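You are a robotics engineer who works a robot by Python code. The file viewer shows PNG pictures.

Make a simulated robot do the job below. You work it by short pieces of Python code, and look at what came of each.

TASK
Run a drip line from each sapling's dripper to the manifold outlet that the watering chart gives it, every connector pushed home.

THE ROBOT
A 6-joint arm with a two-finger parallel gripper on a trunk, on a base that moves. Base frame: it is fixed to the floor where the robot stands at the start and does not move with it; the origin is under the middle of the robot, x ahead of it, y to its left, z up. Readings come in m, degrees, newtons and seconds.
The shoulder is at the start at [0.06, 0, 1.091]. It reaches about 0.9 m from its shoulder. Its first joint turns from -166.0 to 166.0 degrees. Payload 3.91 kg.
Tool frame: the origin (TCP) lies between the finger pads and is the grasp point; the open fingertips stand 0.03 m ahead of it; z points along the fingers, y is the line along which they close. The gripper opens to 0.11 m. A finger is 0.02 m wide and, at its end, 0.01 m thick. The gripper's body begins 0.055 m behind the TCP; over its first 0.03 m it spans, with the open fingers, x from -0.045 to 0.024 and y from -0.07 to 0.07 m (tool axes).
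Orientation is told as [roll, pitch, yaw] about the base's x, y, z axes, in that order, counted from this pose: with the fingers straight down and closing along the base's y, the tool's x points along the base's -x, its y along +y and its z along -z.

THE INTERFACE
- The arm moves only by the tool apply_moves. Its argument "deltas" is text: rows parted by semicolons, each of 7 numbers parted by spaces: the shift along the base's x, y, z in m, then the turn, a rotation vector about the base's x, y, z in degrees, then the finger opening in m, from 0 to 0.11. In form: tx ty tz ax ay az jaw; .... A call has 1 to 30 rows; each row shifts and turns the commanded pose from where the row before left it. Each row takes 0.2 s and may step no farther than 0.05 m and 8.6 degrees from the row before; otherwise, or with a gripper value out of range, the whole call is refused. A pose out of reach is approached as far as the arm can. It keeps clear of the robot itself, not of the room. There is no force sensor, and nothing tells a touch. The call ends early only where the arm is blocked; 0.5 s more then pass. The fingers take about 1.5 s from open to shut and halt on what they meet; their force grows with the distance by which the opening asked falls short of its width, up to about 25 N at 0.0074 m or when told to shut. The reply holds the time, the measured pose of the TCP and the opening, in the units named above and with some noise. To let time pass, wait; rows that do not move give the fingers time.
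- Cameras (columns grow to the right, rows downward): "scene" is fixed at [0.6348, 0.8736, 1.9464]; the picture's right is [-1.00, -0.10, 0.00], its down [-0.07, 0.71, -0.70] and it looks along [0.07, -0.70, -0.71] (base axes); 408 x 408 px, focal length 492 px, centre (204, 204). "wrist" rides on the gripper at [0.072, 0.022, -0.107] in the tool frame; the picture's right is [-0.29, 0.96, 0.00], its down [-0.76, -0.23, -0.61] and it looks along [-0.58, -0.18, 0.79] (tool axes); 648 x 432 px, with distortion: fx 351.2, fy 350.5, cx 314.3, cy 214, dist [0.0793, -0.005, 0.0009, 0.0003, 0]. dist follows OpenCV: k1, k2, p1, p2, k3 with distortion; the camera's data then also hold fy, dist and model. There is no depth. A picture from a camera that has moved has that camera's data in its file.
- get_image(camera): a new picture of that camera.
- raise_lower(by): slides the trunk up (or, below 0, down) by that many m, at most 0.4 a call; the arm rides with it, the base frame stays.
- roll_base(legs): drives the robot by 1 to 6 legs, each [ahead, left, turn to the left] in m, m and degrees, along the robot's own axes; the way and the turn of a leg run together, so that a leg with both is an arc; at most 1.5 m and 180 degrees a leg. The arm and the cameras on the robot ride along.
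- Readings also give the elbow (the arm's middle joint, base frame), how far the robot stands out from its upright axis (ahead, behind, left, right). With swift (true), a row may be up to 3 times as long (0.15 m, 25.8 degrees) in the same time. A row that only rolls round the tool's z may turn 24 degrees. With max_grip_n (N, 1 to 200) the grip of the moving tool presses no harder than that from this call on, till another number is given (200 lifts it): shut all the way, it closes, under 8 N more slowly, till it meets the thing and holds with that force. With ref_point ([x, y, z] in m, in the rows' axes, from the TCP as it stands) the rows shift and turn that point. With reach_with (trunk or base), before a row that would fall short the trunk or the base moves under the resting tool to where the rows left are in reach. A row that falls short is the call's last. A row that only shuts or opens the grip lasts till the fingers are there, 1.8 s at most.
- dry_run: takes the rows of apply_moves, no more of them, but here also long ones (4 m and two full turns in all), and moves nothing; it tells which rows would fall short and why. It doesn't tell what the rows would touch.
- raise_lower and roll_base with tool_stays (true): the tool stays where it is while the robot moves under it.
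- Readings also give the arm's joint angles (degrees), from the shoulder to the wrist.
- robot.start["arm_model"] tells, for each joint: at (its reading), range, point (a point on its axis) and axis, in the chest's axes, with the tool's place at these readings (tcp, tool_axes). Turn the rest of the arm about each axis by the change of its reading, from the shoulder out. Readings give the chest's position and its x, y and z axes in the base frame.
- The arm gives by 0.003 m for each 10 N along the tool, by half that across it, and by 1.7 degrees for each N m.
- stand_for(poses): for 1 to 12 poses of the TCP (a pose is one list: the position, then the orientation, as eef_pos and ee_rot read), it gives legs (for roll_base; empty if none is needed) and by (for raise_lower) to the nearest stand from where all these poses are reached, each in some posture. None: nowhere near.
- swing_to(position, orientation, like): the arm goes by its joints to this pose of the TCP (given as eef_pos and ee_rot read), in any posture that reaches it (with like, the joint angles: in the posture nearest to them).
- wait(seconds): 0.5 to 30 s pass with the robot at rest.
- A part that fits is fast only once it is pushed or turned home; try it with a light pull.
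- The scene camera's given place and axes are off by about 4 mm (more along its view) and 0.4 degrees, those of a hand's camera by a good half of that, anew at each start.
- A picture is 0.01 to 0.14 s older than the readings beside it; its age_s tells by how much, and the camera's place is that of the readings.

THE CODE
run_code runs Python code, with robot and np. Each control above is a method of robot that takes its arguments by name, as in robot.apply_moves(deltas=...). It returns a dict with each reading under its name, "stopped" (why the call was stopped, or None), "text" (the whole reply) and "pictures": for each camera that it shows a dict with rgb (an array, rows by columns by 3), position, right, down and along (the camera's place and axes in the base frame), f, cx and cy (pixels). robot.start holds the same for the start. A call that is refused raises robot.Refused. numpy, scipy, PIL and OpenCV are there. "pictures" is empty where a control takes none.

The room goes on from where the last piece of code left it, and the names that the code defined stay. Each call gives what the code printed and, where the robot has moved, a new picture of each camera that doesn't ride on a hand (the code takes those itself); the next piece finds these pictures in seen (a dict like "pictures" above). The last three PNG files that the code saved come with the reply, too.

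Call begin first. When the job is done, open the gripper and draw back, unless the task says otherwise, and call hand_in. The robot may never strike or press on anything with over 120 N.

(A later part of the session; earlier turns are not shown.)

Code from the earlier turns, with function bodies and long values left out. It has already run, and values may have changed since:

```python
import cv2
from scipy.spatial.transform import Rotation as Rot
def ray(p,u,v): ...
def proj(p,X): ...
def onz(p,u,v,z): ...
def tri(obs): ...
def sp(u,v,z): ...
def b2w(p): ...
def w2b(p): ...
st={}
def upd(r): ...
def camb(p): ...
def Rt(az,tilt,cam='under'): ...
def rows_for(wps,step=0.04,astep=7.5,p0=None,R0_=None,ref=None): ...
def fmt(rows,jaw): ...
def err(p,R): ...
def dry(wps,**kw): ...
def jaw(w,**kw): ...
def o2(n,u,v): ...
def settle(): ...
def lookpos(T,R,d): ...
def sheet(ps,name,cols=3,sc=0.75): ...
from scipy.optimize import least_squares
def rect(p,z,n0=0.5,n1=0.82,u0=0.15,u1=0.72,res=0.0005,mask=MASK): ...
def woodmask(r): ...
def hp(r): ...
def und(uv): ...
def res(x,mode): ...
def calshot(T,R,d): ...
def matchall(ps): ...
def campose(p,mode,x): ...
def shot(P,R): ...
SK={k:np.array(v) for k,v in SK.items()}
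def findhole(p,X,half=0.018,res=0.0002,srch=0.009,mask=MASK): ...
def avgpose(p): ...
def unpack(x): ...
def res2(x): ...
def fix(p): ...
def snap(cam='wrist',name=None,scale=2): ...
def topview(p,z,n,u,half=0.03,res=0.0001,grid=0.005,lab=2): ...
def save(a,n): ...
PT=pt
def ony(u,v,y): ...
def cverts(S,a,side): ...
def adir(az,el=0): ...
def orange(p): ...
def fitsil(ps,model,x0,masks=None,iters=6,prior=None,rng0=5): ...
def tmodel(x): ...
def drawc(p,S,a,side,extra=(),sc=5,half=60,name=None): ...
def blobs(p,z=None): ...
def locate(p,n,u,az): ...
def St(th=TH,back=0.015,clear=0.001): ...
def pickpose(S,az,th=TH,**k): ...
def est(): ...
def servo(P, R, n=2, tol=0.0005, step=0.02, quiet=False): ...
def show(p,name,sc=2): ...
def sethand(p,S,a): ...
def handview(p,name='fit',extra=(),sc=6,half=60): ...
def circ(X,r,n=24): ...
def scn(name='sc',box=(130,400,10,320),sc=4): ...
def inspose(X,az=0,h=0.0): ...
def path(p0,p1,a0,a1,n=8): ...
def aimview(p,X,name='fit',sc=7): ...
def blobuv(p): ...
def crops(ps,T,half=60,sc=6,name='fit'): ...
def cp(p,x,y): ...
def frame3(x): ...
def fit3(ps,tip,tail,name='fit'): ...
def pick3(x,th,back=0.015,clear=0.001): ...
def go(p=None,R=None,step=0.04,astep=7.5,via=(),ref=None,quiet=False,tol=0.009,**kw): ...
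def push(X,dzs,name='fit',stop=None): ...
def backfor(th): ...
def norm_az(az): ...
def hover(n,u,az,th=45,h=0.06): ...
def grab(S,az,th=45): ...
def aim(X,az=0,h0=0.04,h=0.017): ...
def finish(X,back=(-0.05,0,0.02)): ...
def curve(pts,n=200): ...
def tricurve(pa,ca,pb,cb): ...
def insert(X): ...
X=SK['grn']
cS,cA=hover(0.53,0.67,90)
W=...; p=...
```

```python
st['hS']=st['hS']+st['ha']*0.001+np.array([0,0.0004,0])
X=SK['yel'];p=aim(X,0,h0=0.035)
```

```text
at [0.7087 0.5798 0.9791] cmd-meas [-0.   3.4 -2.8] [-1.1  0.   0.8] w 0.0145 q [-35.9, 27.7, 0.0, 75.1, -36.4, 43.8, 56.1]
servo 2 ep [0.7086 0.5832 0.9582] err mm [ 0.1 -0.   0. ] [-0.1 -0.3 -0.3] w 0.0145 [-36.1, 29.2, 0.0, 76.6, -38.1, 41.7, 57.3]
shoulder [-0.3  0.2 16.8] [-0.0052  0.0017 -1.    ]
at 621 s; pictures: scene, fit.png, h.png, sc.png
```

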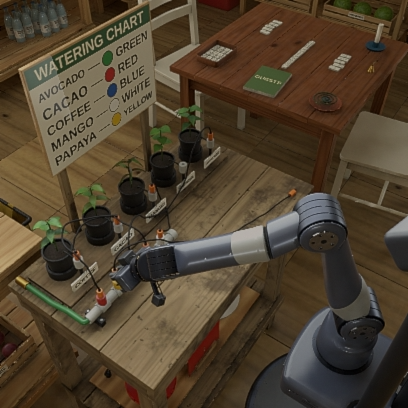

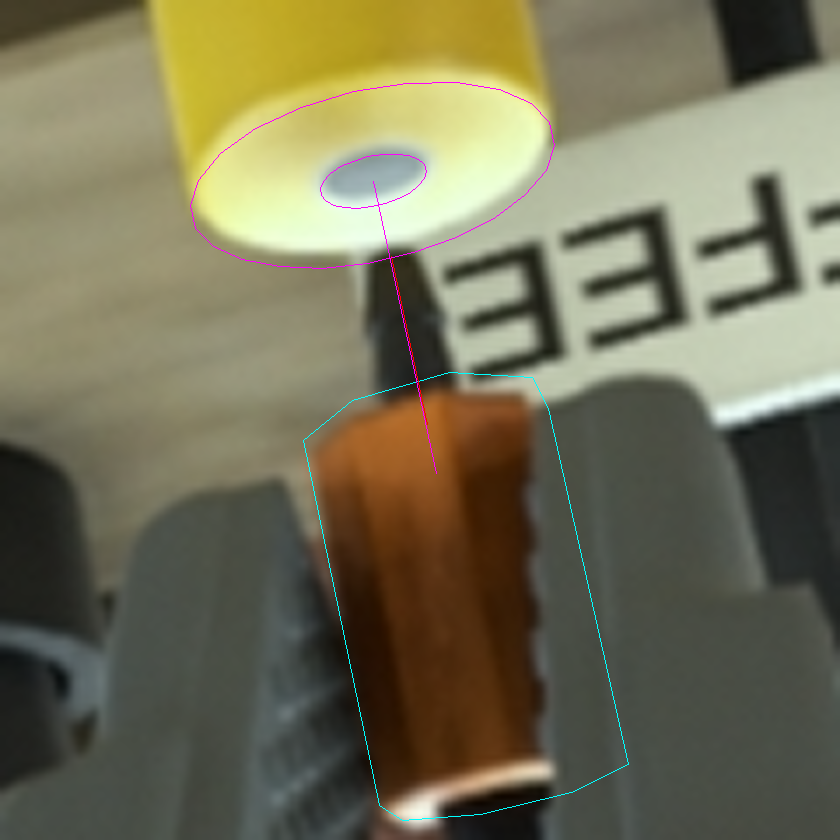

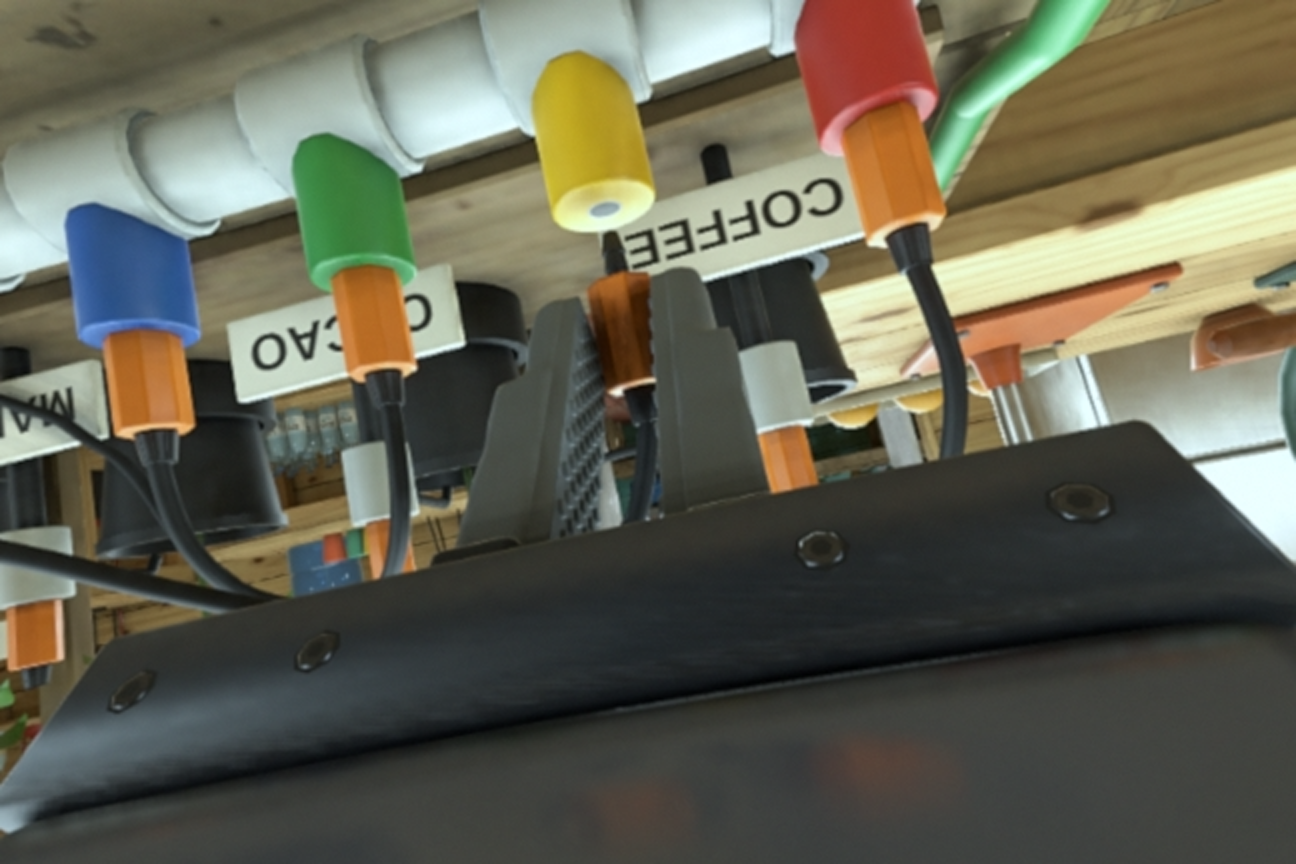

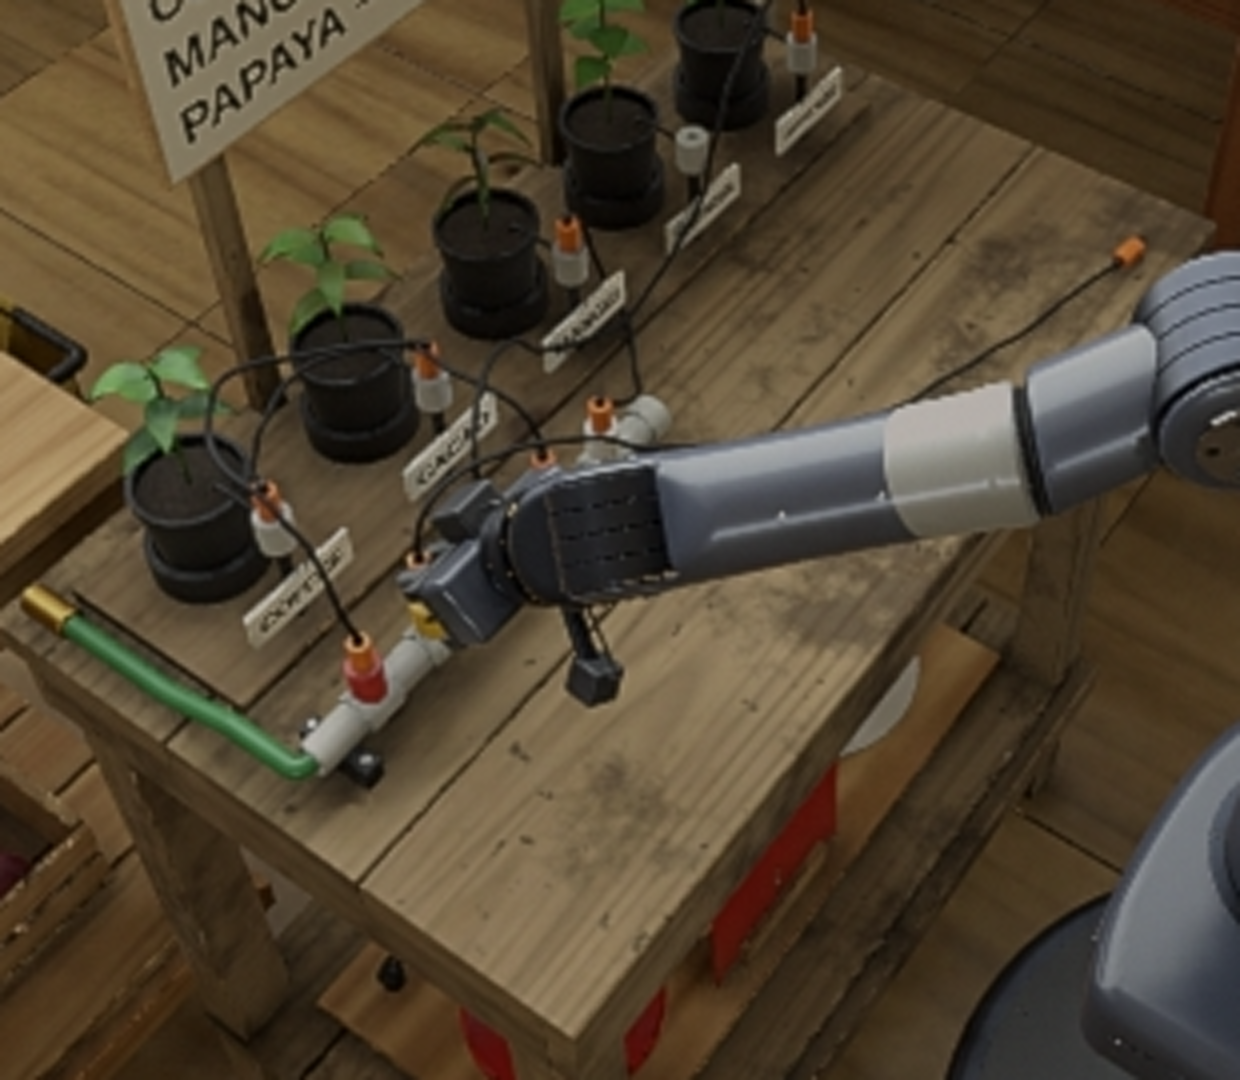

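```python
p=insert(X)
```

```text
cmd h 10.9 shoulder [ 0.  -0.2 10.6] axis [-0.005  0.002 -1.   ] w 0.0145
cmd h 7.9 shoulder [-0.1 -0.2  8.9] axis [-0.004  0.004 -1.   ] w 0.0145
cmd h 4.9 shoulder [-0.3 -0.3  7.3] axis [-0.001  0.004 -1.   ] w 0.0145
cmd h 1.0 shoulder [0.1 0.2 4.3] axis [ 0.003  0.005 -1.   ] w 0.0145
cmd h -1.9 shoulder [-0.8  0.3  2.7] axis [ 0.008  0.005 -1.   ] w 0.0145
cmd h -3.9 shoulder [-0.3  0.7  0.9] axis [ 0.005  0.005 -1.   ] w 0.0145
cmd h -5.4 shoulder [-0.  -0.2 -0.8] axis [ 0.007  0.006 -1.   ] w 0.0145
cmd h -6.8 shoulder [-0.1 -0.2 -1.5] axis [ 0.009  0.005 -1.   ] w 0.0145
cmd h -8.2 shoulder [ 0.1  0.  -1. ] axis [ 0.014  0.006 -1.   ] w 0.0145
at 631 s; pictures: scene, f0.png, fit.png
```

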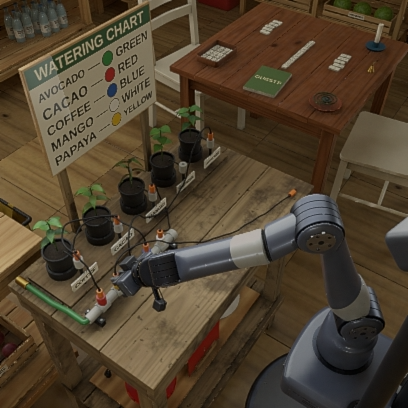

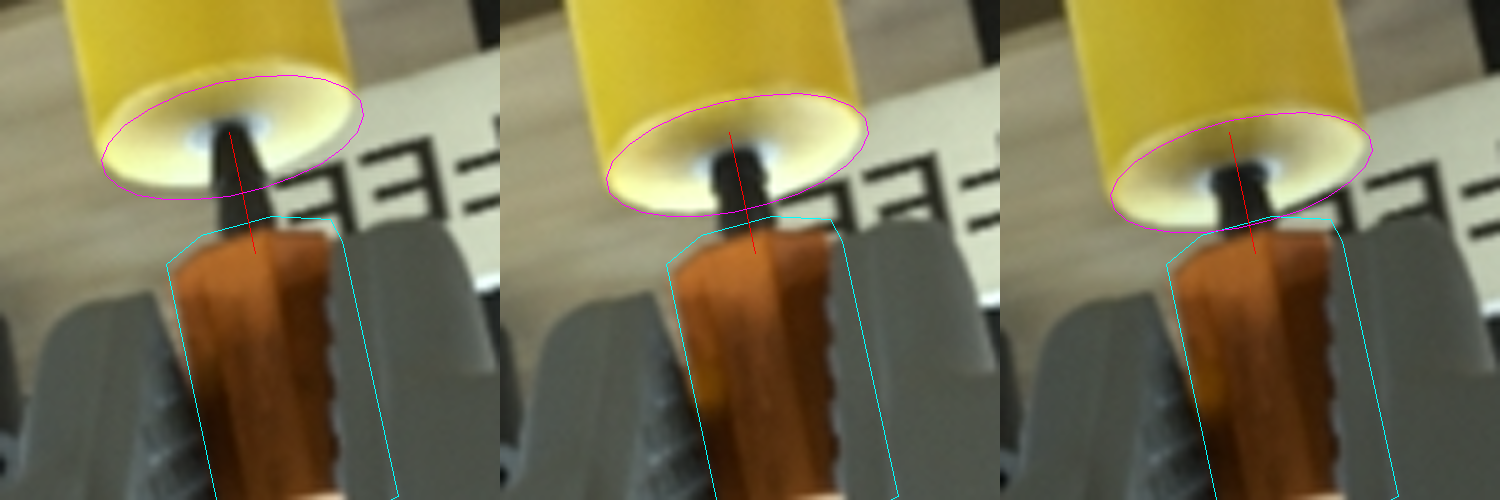

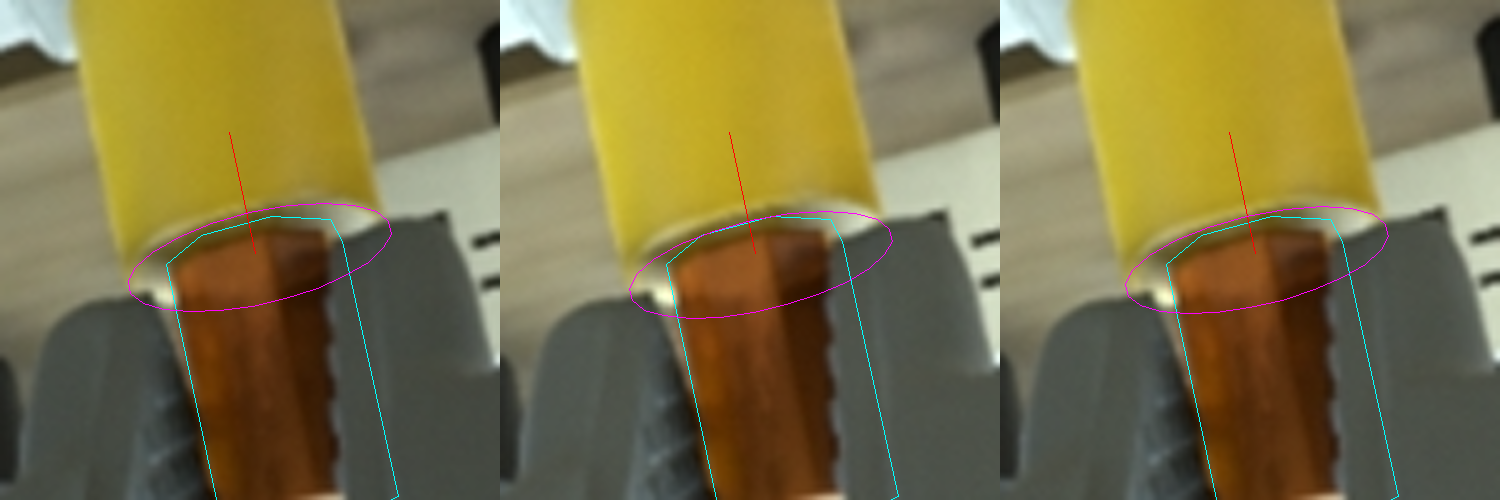

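```python
p=finish(X,back=(-0.05,0.005,0.02));show(p,'v1')
go([0.58,0.61,1.02],step=0.03);go([0.56,0.58,1.09],Rt(0,20),step=0.03)
W=path(st['cp'],[0.55,0.02,1.03],(0,20),(75,-20),n=6);print(dry(W));go(*W[-1],via=W[:-1])
p=est();show(p,'h');print(blobs(p));scn();
```

```text
cmd h 0.9 shoulder [ 0.5  0.3 -0.9] axis [-0.01   0.005 -1.   ] w 0.0145
cmd h -2.0 shoulder [ 0.1  0.3 -1.1] axis [-0.004  0.004 -1.   ] w 0.0145
jaw 0.0353 None
at [0.5793 0.6074 1.0238] cmd-meas [ 0.7  2.6 -3.8] [-0.8 -0.1  0.4] w 0.0353 q [-50.2, 14.2, 0.0, 85.1, -40.8, 55.4, 66.0]
at [0.5589 0.5774 1.0936] cmd-meas [ 1.1  2.6 -3.6] [-0.5  0.1  0.8] w 0.0353 q [-41.7, 15.5, 0.0, 63.3, -12.9, 85.9, 41.6]
every row is in reach
at [0.5489 0.0164 1.0343] cmd-meas [ 1.1  3.6 -4.3] [-0.   0.2  1.2] w 0.0353 q [30.3, 21.6, 0.0, 65.9, -19.2, 87.3, -104.3]
[(array([ 0.5313, -0.0233,  0.8497]), np.int32(615)), (array([0.9888, 0.0287, 0.8497]), np.int32(115))]
at 643 s; pictures: scene, v1.png, h.png, sc.png
```

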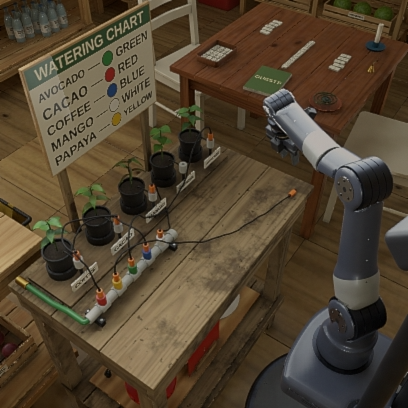

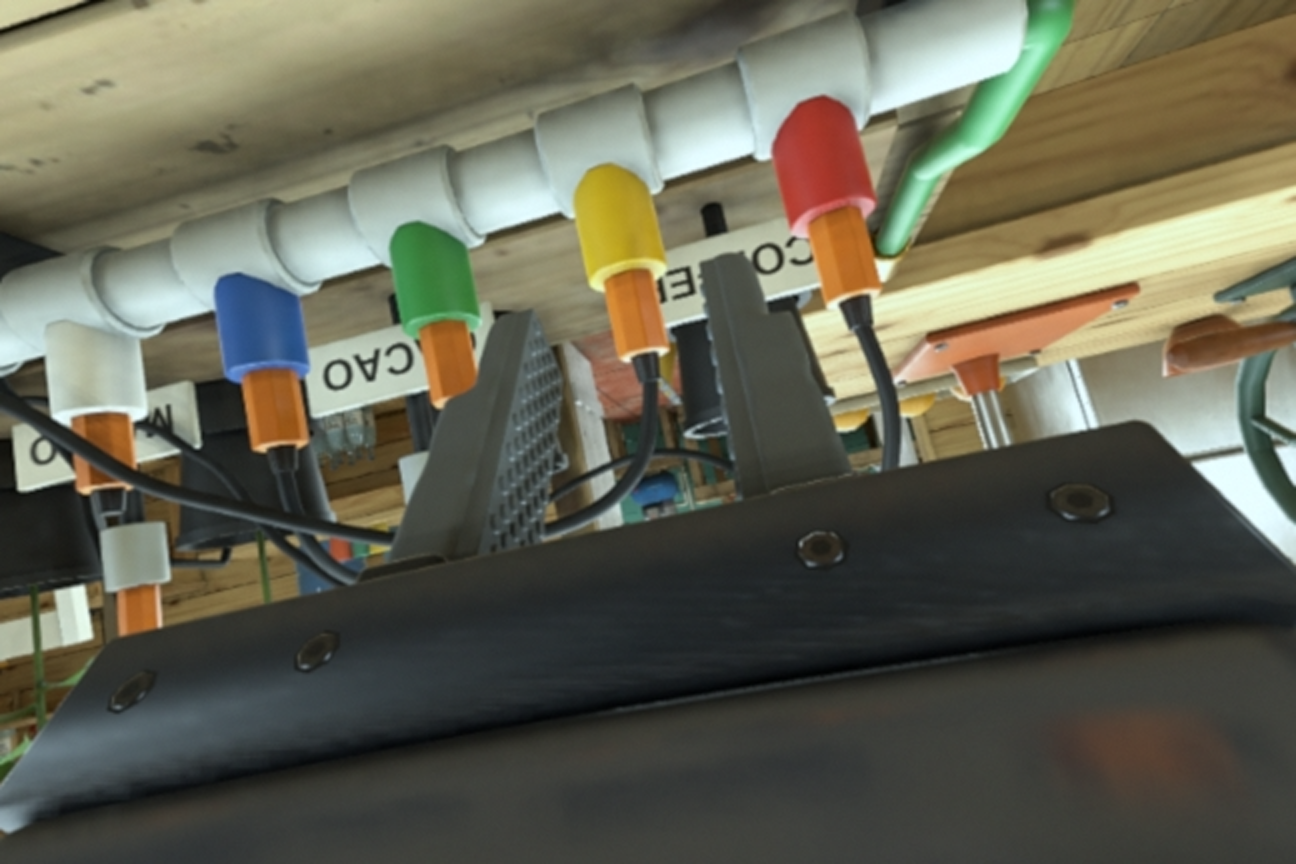

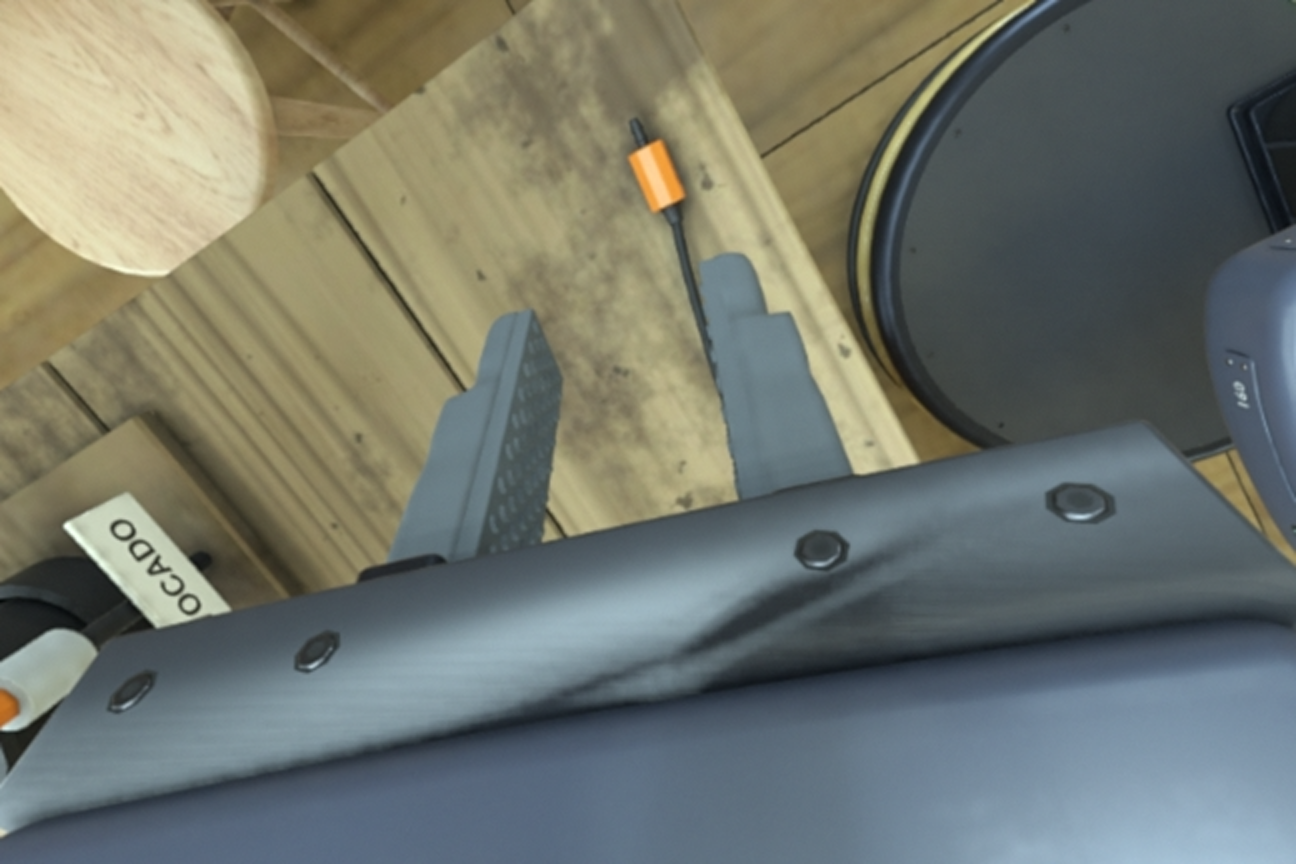

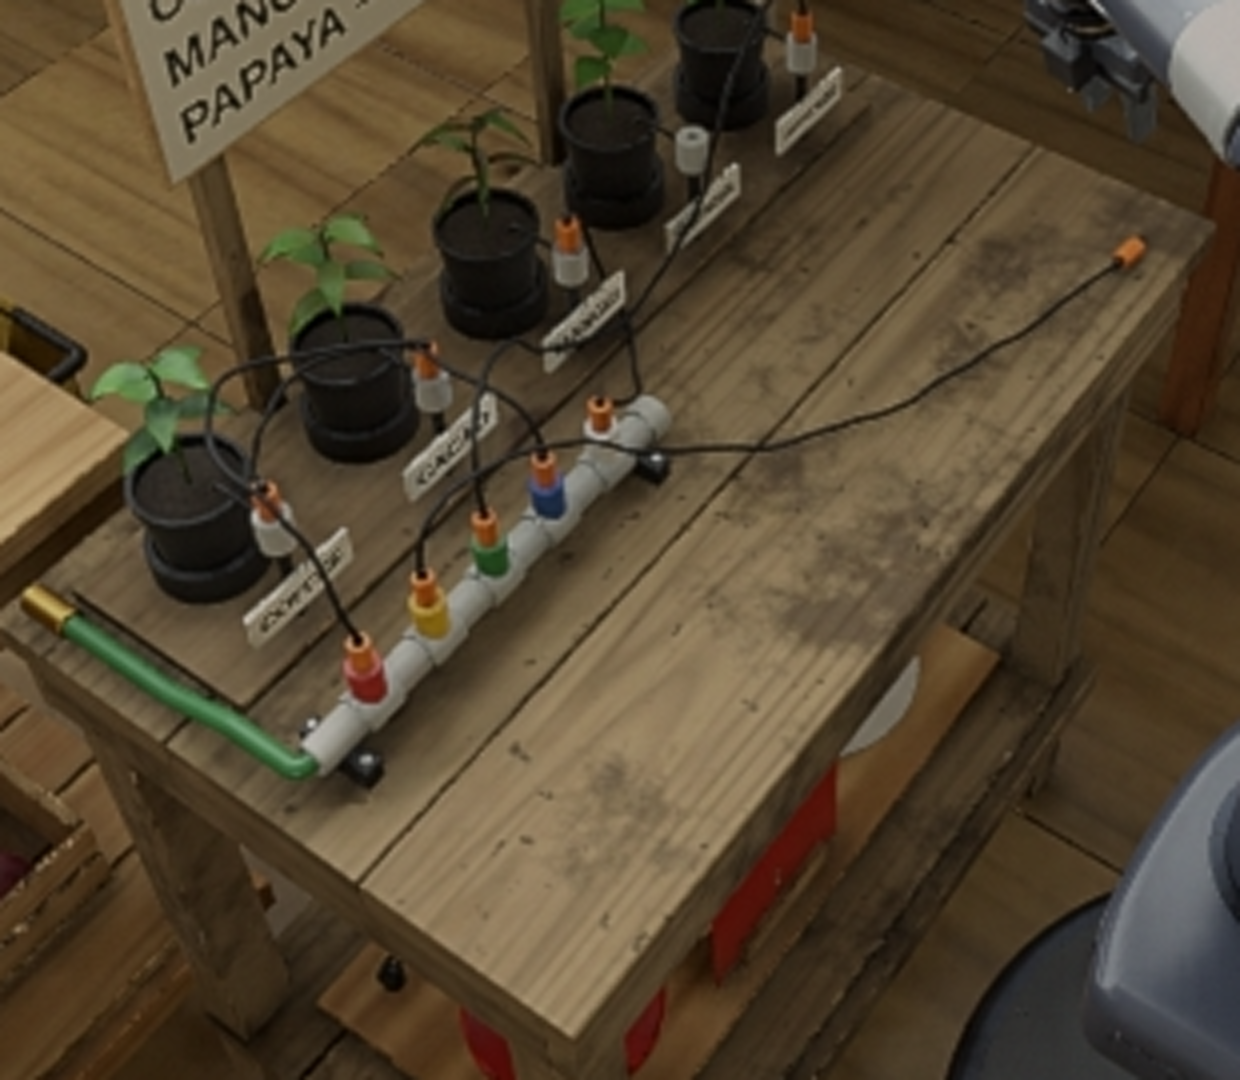

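```python
jaw(0.11)
go([0.66,0.06,1.08],Rt(20,35));v1=est();show(v1,'v1')
go([0.66,0.26,1.10],Rt(-10,35));v2=est();show(v2,'v2')
```

```text
jaw 0.11 None
at [0.6584 0.0575 1.0825] cmd-meas [ 1.6  2.5 -2.5] [-0.8 -0.1  1. ] w 0.11 q [38.6, 25.3, 0.0, 56.7, 30.2, 79.5, -58.1]
at [0.658  0.2577 1.1033] cmd-meas [ 2.   2.3 -3.3] [-0.6  0.4  0.7] w 0.11 q [4.9, 8.0, 0.0, 74.5, -3.1, 62.3, 6.4]
at 650 s; pictures: scene, v1.png, v2.png
```

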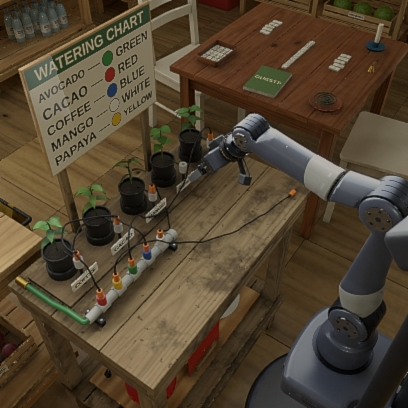

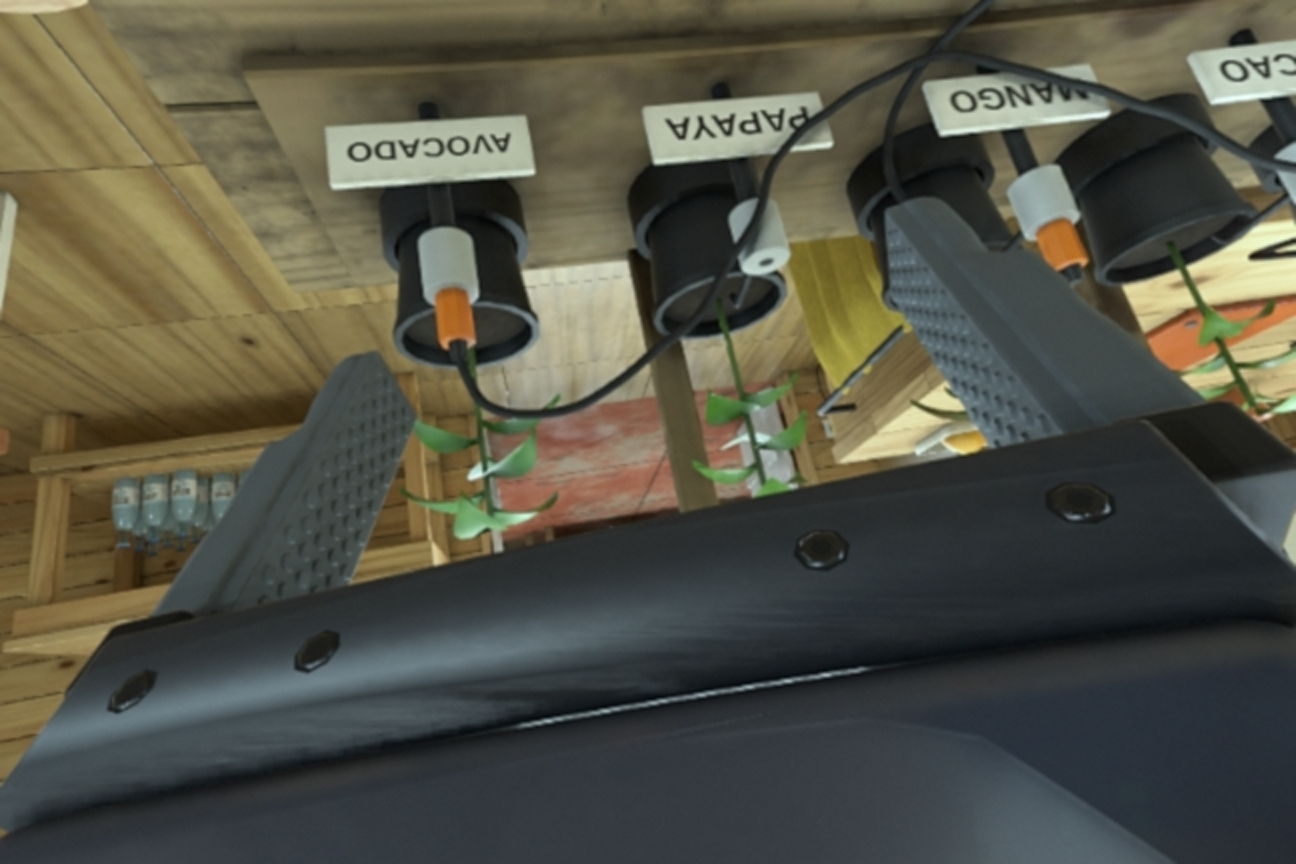

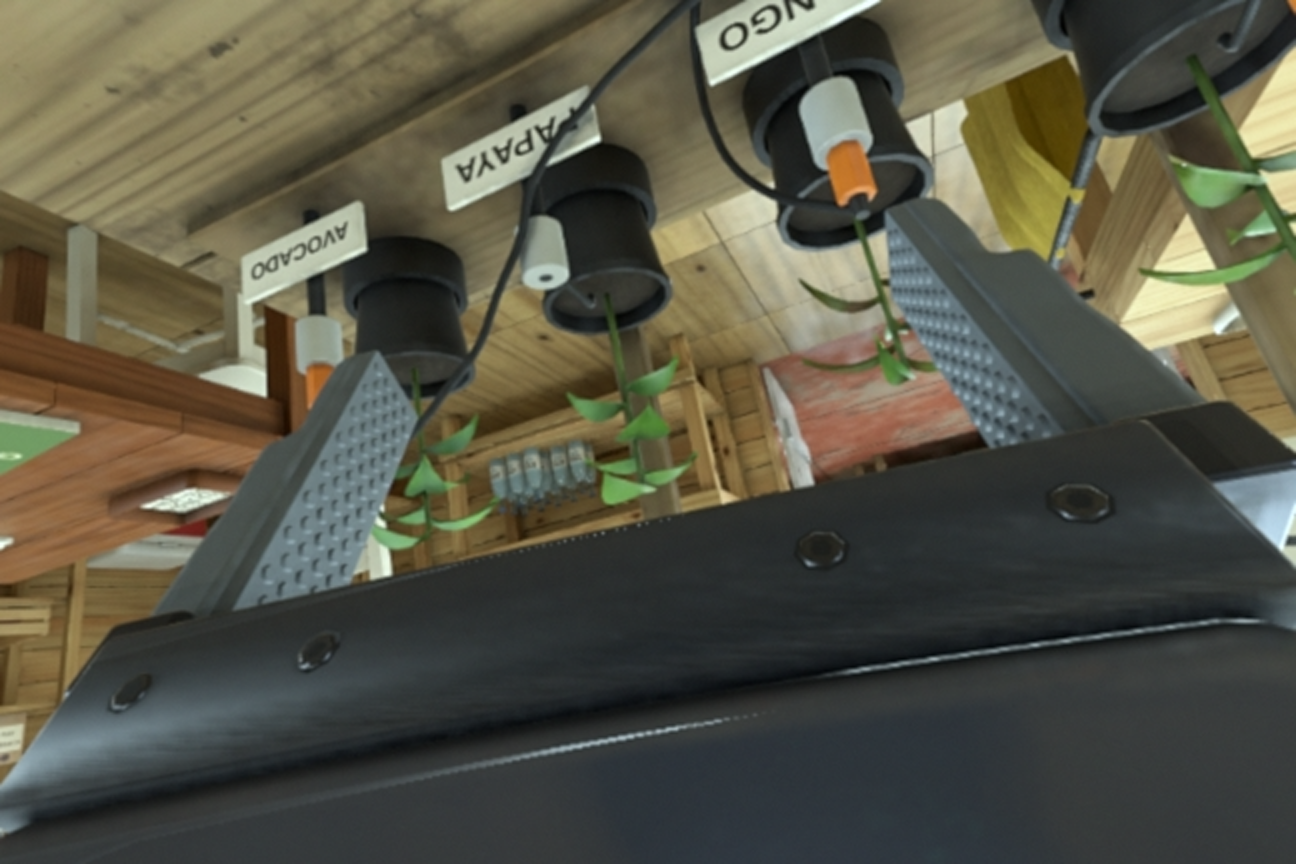

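```python
tricurve(v2,[(425,420),(465,365),(495,310),(520,235),(535,180),(575,118),(630,55),(685,8)],v1,[(460,355),(480,400),(540,413),(610,385),(680,332),(722,275),(757,220),(780,155),(830,108),(900,68),(970,57),(1060,80),(1160,113)])
```

```text
(425, 420) [0.9174 0.0101 0.9655] 0.0
(465, 365) [0.8203 0.1132 0.9913] 0.0002
(495, 310) [0.819  0.1357 0.9686] 0.0004
(520, 235) [0.8104 0.1608 0.9398] 0.0004
(535, 180) [0.8097 0.1744 0.9145] 0.0001
(575, 118) [0.8117 0.2008 0.8895] 0.0
(630, 55) [0.8126 0.2348 0.8699] 0.0001
(685, 8) [0.7712 0.2711 0.9048] 0.0
at 650 s; pictures: none, as the robot has not moved
```

```python
jaw(0.033)
W=path(st['cp'],[0.55,0.03,1.03],(-10,35),(78,-35),n=6);print(dry(W));go(*W[-1],via=W[:-1])
cS,cA=hover(0.5313,-0.0233,-100)
```

```text
jaw 0.0327 None
every row is in reach
at [0.5491 0.0291 1.0334] cmd-meas [ 0.9  0.9 -3.4] [-0.1  0.2  0.7] w 0.0327 q [22.9, 18.7, 0.0, 73.9, -34.7, 81.8, -96.9]
servo 0 ep [ 0.5341 -0.0058  0.9279] err mm [0.3 0.5 1.6] [-0.4  0.5  0.2] w 0.0327 [24.5, 23.2, 0.0, 90.6, -49.5, 63.0, -82.0]
conn [ 0.5287 -0.0359  0.8477] az -95.8 63 0.52
servo 1 ep [ 0.5317 -0.0074  0.889 ] err mm [0.1 1.6 0.5] [ 0.2 -0.2  0.2] w 0.0327 [25.0, 25.3, 0.0, 95.9, -54.2, 55.6, -78.4]
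conn [ 0.529  -0.0363  0.8477] az -96.0 77 0.59
at 660 s; pictures: scene, fit.png, h.png
```

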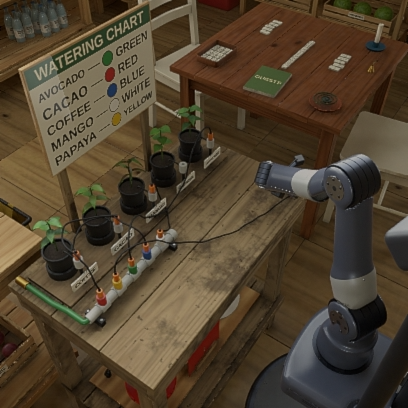

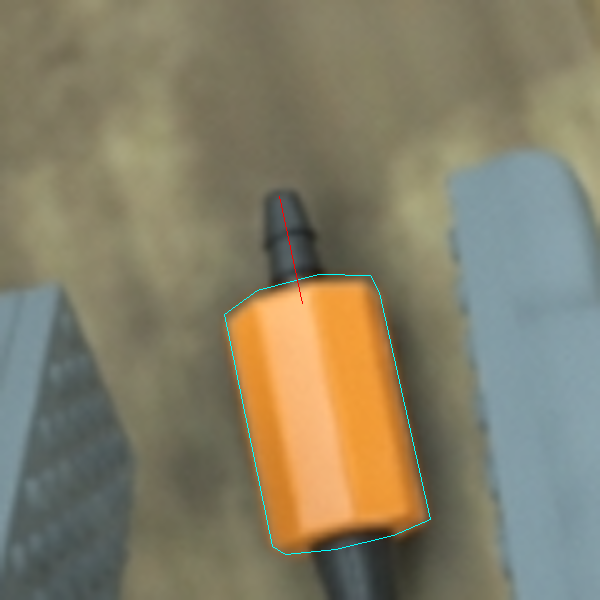

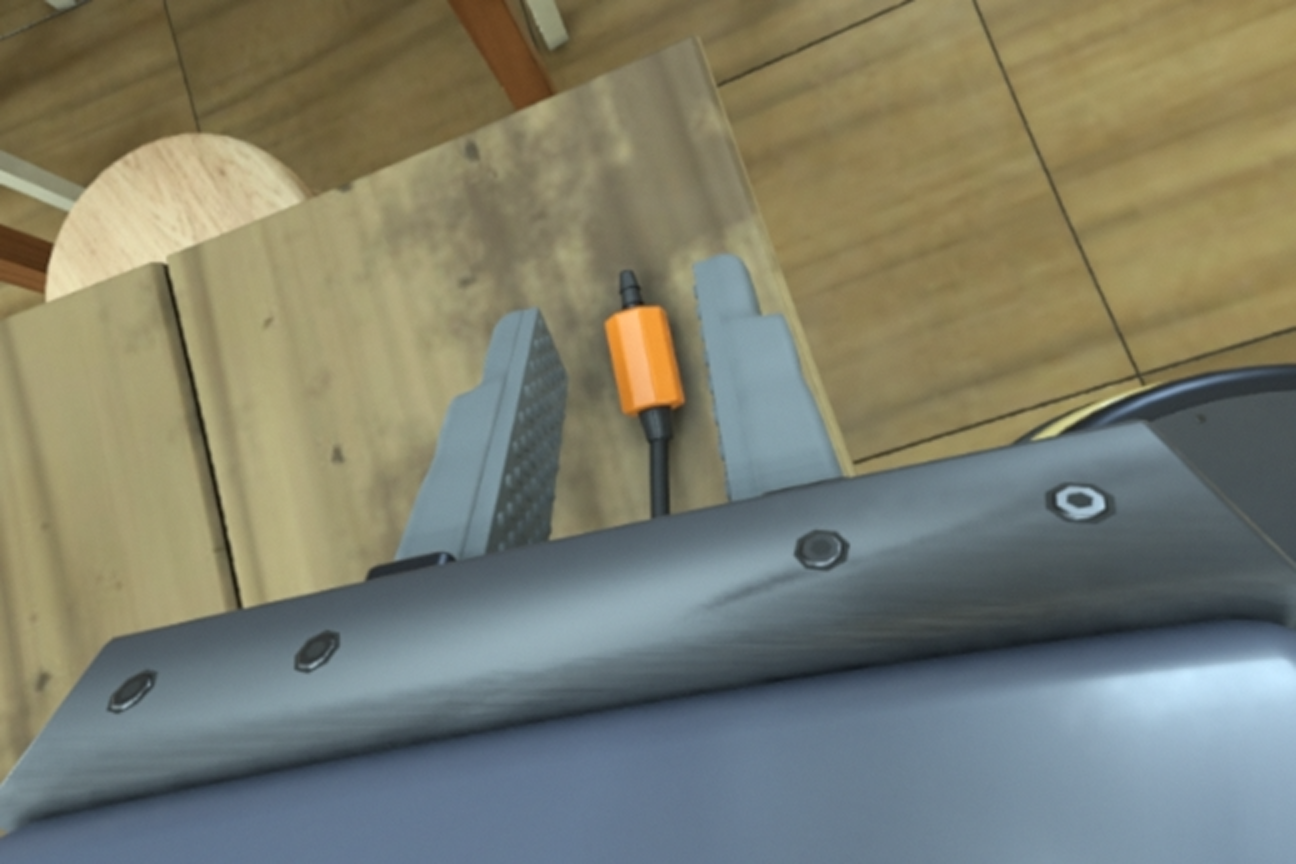

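```python
if grab(cS,cA,45):
    go([0.60,0.08,0.96],step=0.015)
    W=path(st['cp'],[0.68,0.12,1.03],(norm_az(cA),-45),(5,45),n=6)
    print(dry(W))
    go(*W[-1],via=W[:-1],step=0.02,astep=5)
    p=est();handview(p,'f2',sc=5,half=50)
    X=SK['papaya'];P,R=inspose(X,5,0.05);go(P+[-0.03,0,0],R,step=0.012);scn(box=(110,380,10,320))
```

```text
servo 1 ep [ 0.5328 -0.0044  0.8697] err mm [-0.7 -1.7 -0.3] [-0.2  0.2 -0.1] w 0.0327 [24.9, 27.0, 0.0, 97.2, -55.6, 53.6, -75.2]
conn [ 0.5295 -0.035   0.8477] az -96.4 80 0.49
hand [0.0063 0.0002 0.0373] th 44.7
want [0.006  0.     0.0368]
jaw 0.0143 None
at [0.5983 0.0798 0.9635] cmd-meas [ 1.7  0.2 -3.5] [-0.3  0.7  1.1] w 0.0143 q [11.2, 24.6, 0.0, 82.3, -46.7, 74.6, -81.2]
every row is in reach
at [0.6771 0.1188 1.0333] cmd-meas [ 2.9  1.2 -3.3] [-0.6 -0.1  0.4] w 0.0145 q [30.1, 16.3, 0.0, 80.9, 33.2, 48.7, -49.2]
at [0.7723 0.1598 1.0405] cmd-meas [ 2.   1.8 -1.8] [-0.8 -0.   1. ] w 0.0145 q [19.8, 26.6, 0.0, 66.1, 24.0, 47.4, -33.7]
at 675 s; pictures: scene, fit.png, f2.png, sc.png
```

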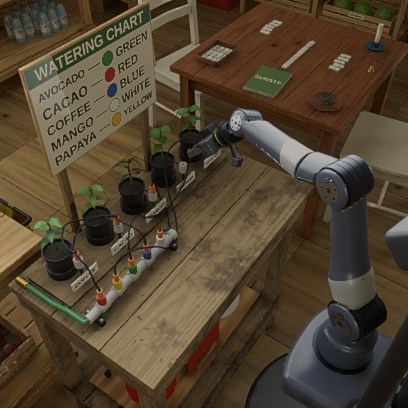

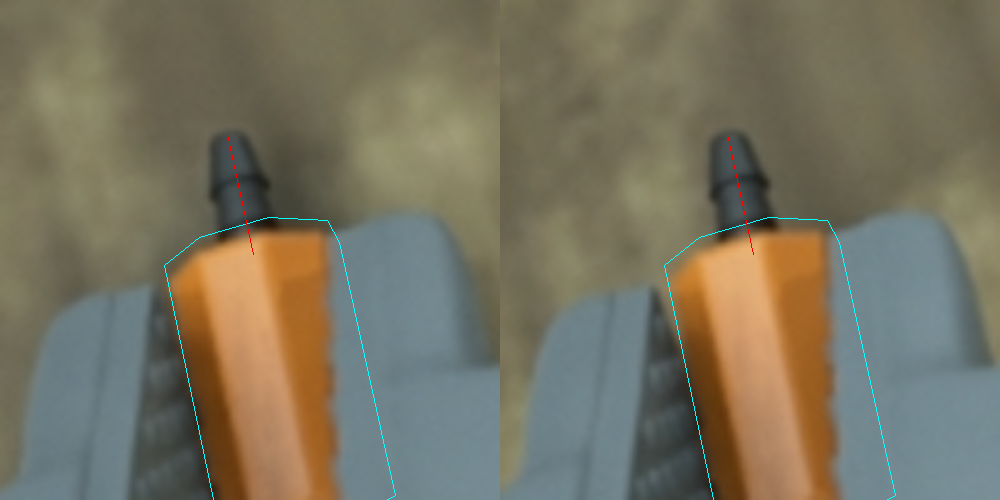

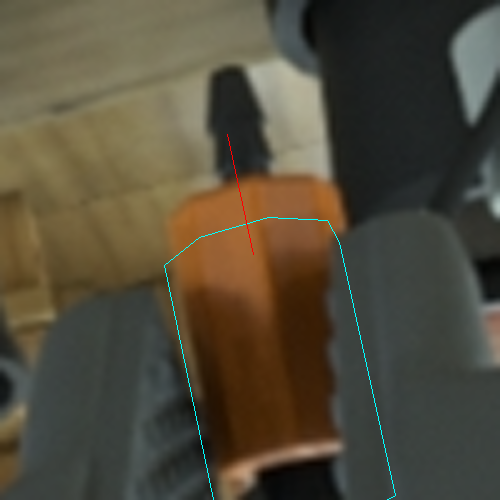

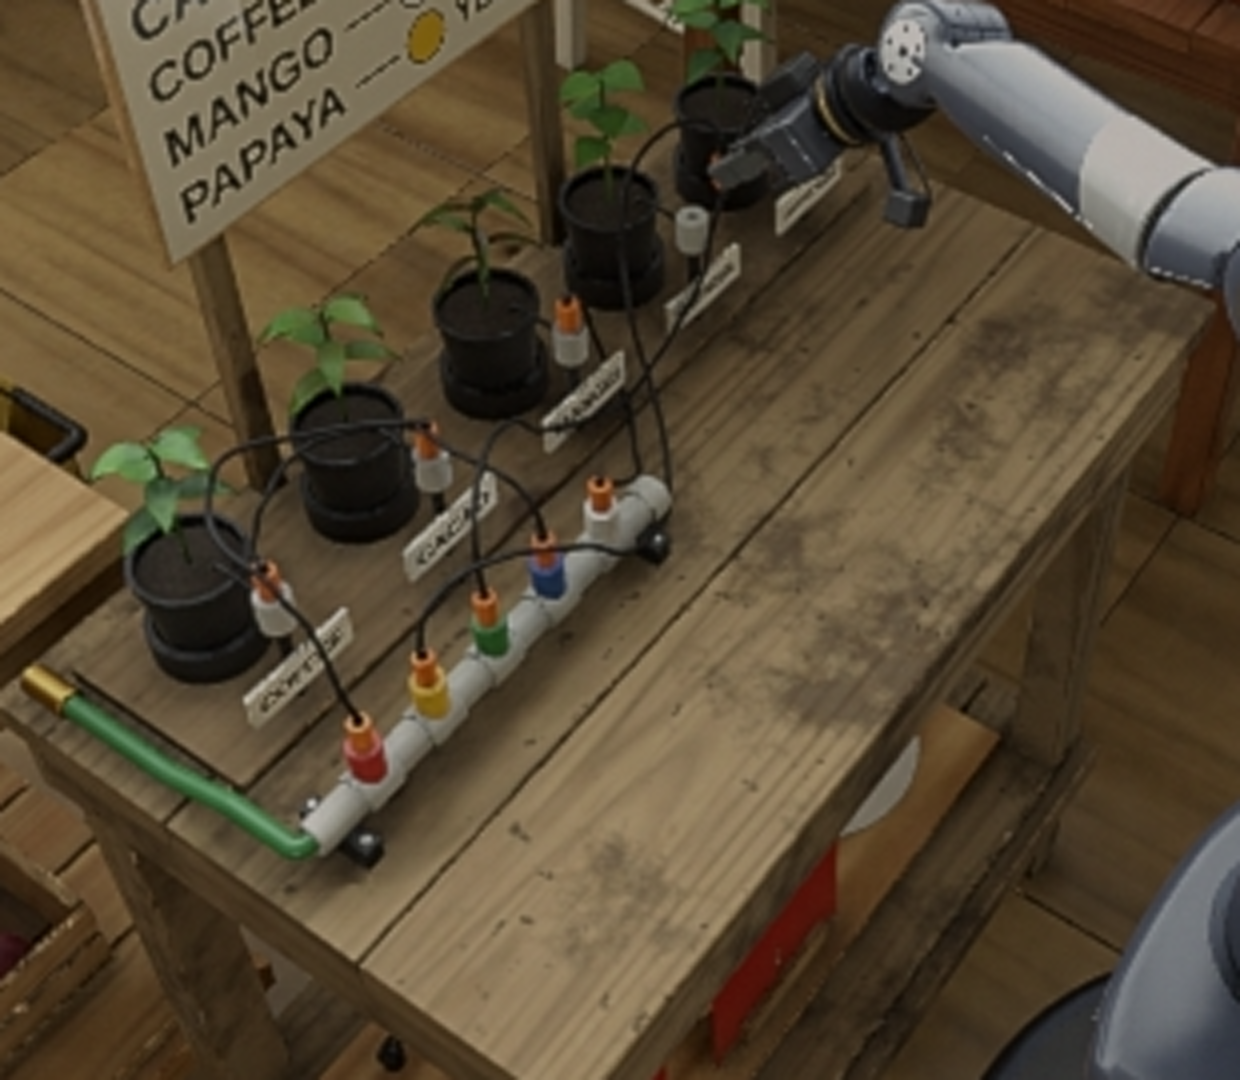

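```python
p2=p;p=est()
def zoom(p,x0=270,y0=90,w=100,h=140,sc=7,g=0.7):
    im=cv2.resize(p['rgb'][y0:y0+h,x0:x0+w],None,fx=sc,fy=sc,interpolation=cv2.INTER_CUBIC)
    return (255*(im/255.)**g).astype('u1')
save(np.hstack([zoom(p2),zoom(p)]),'fit');show(p,'h');print(st['w'])
```

```text
0.0145
at 676 s; pictures: scene, fit.png, h.png
```

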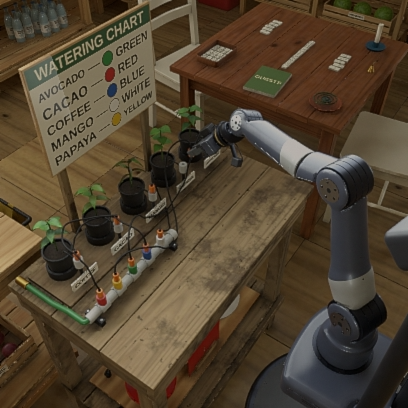

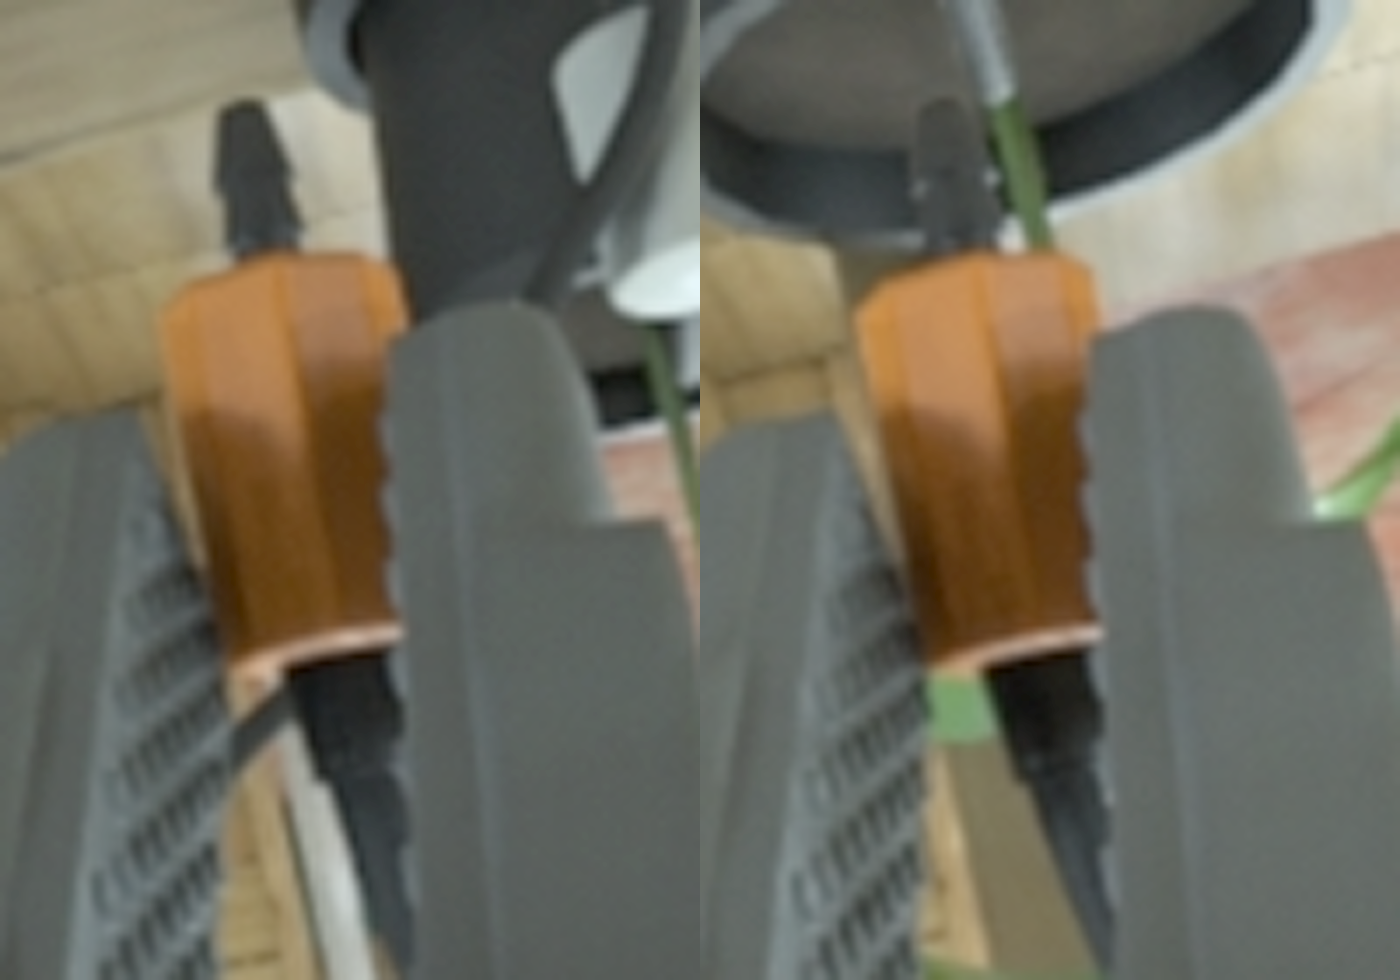

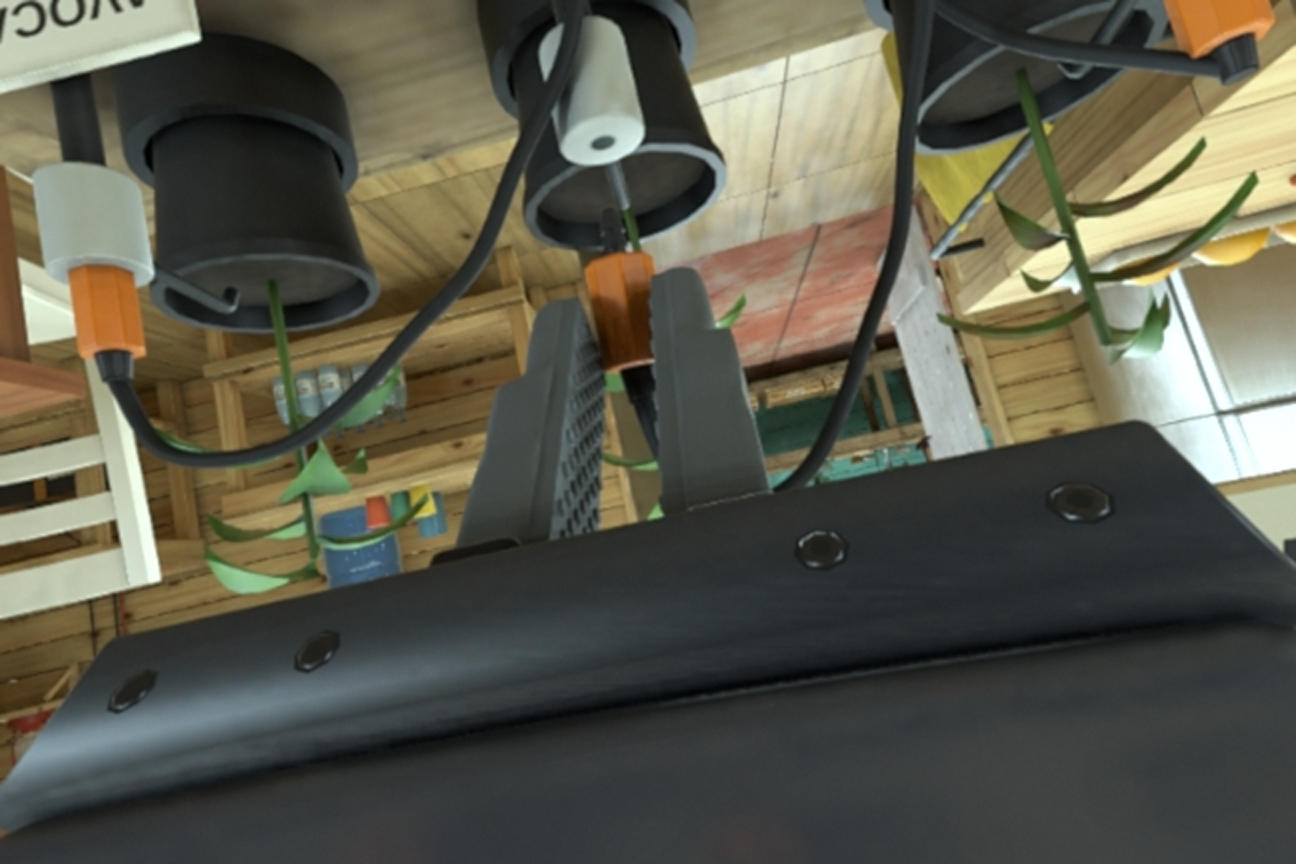

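```python
save(np.hstack([zoom(st['href'],sc=7),zoom(p2,sc=7)]),'fit')
def hmodel(x):
    S=np.array([x[0],x[1],x[2]])/1e3;t=np.radians(x[3]);a=np.array([np.cos(t),np.radians(x[4]),np.sin(t)]);a/=np.linalg.norm(a)
    s=np.array([0,1.,0]);s-=a*(a@s);s/=np.linalg.norm(s);s=Rot.from_rotvec(a*np.radians(x[5])).apply(s)
    return S,a,s
def zp(x,y): return np.array([270+(x+.5)/7-.5,90+(y+.5)/7-.5])
def hfit(front,back,tip,tail,x0):
    F=np.array([zp(*q) for q in front]);Bk=np.array([zp(*q) for q in back])
    def rs(x):
        S,a,s=hmodel(x);V=proj(PT,cverts(S,a,s));r=[]
        for q in F: d=V[:8]-q;r+=list(d[np.linalg.norm(d,axis=1).argmin()])
        for q in Bk: d=V[8:]-q;r+=list(d[np.linalg.norm(d,axis=1).argmin()])
        r+=list(proj(PT,S+0.012*a)[0]-zp(*tip));r+=list(proj(PT,S-0.031*a)[0]-zp(*tail))
        return np.r_[r,(x[1]-0.3)/0.4,x[4]/1.0]
    out=[]
    for roll in (-15,0,15):
        f=least_squares(rs,np.r_[x0,roll],loss='soft_l1');out.append((f.cost,f.x,np.sqrt(np.diag(np.linalg.inv(f.jac.T@f.jac)))*0.6))
    c,x,sd=min(out,key=lambda o:o[0]);print(round(c,2),x.round(1),sd.round(1));return x
xh=hfit([(160,315),(192,285),(275,256),(362,254),(398,274)],[(250,657),(338,630)],(238,107),(362,765),[10,0.3,41,45,0])
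print(st['hS'])
```

```text
4.53 [  8.2   0.6  43.1  40.4   2.2 -11.5] [0.5 0.2 1.2 1.5 0.5 1.6]
[0.0063 0.0002 0.0373]
at 676 s; pictures: fit.png
```

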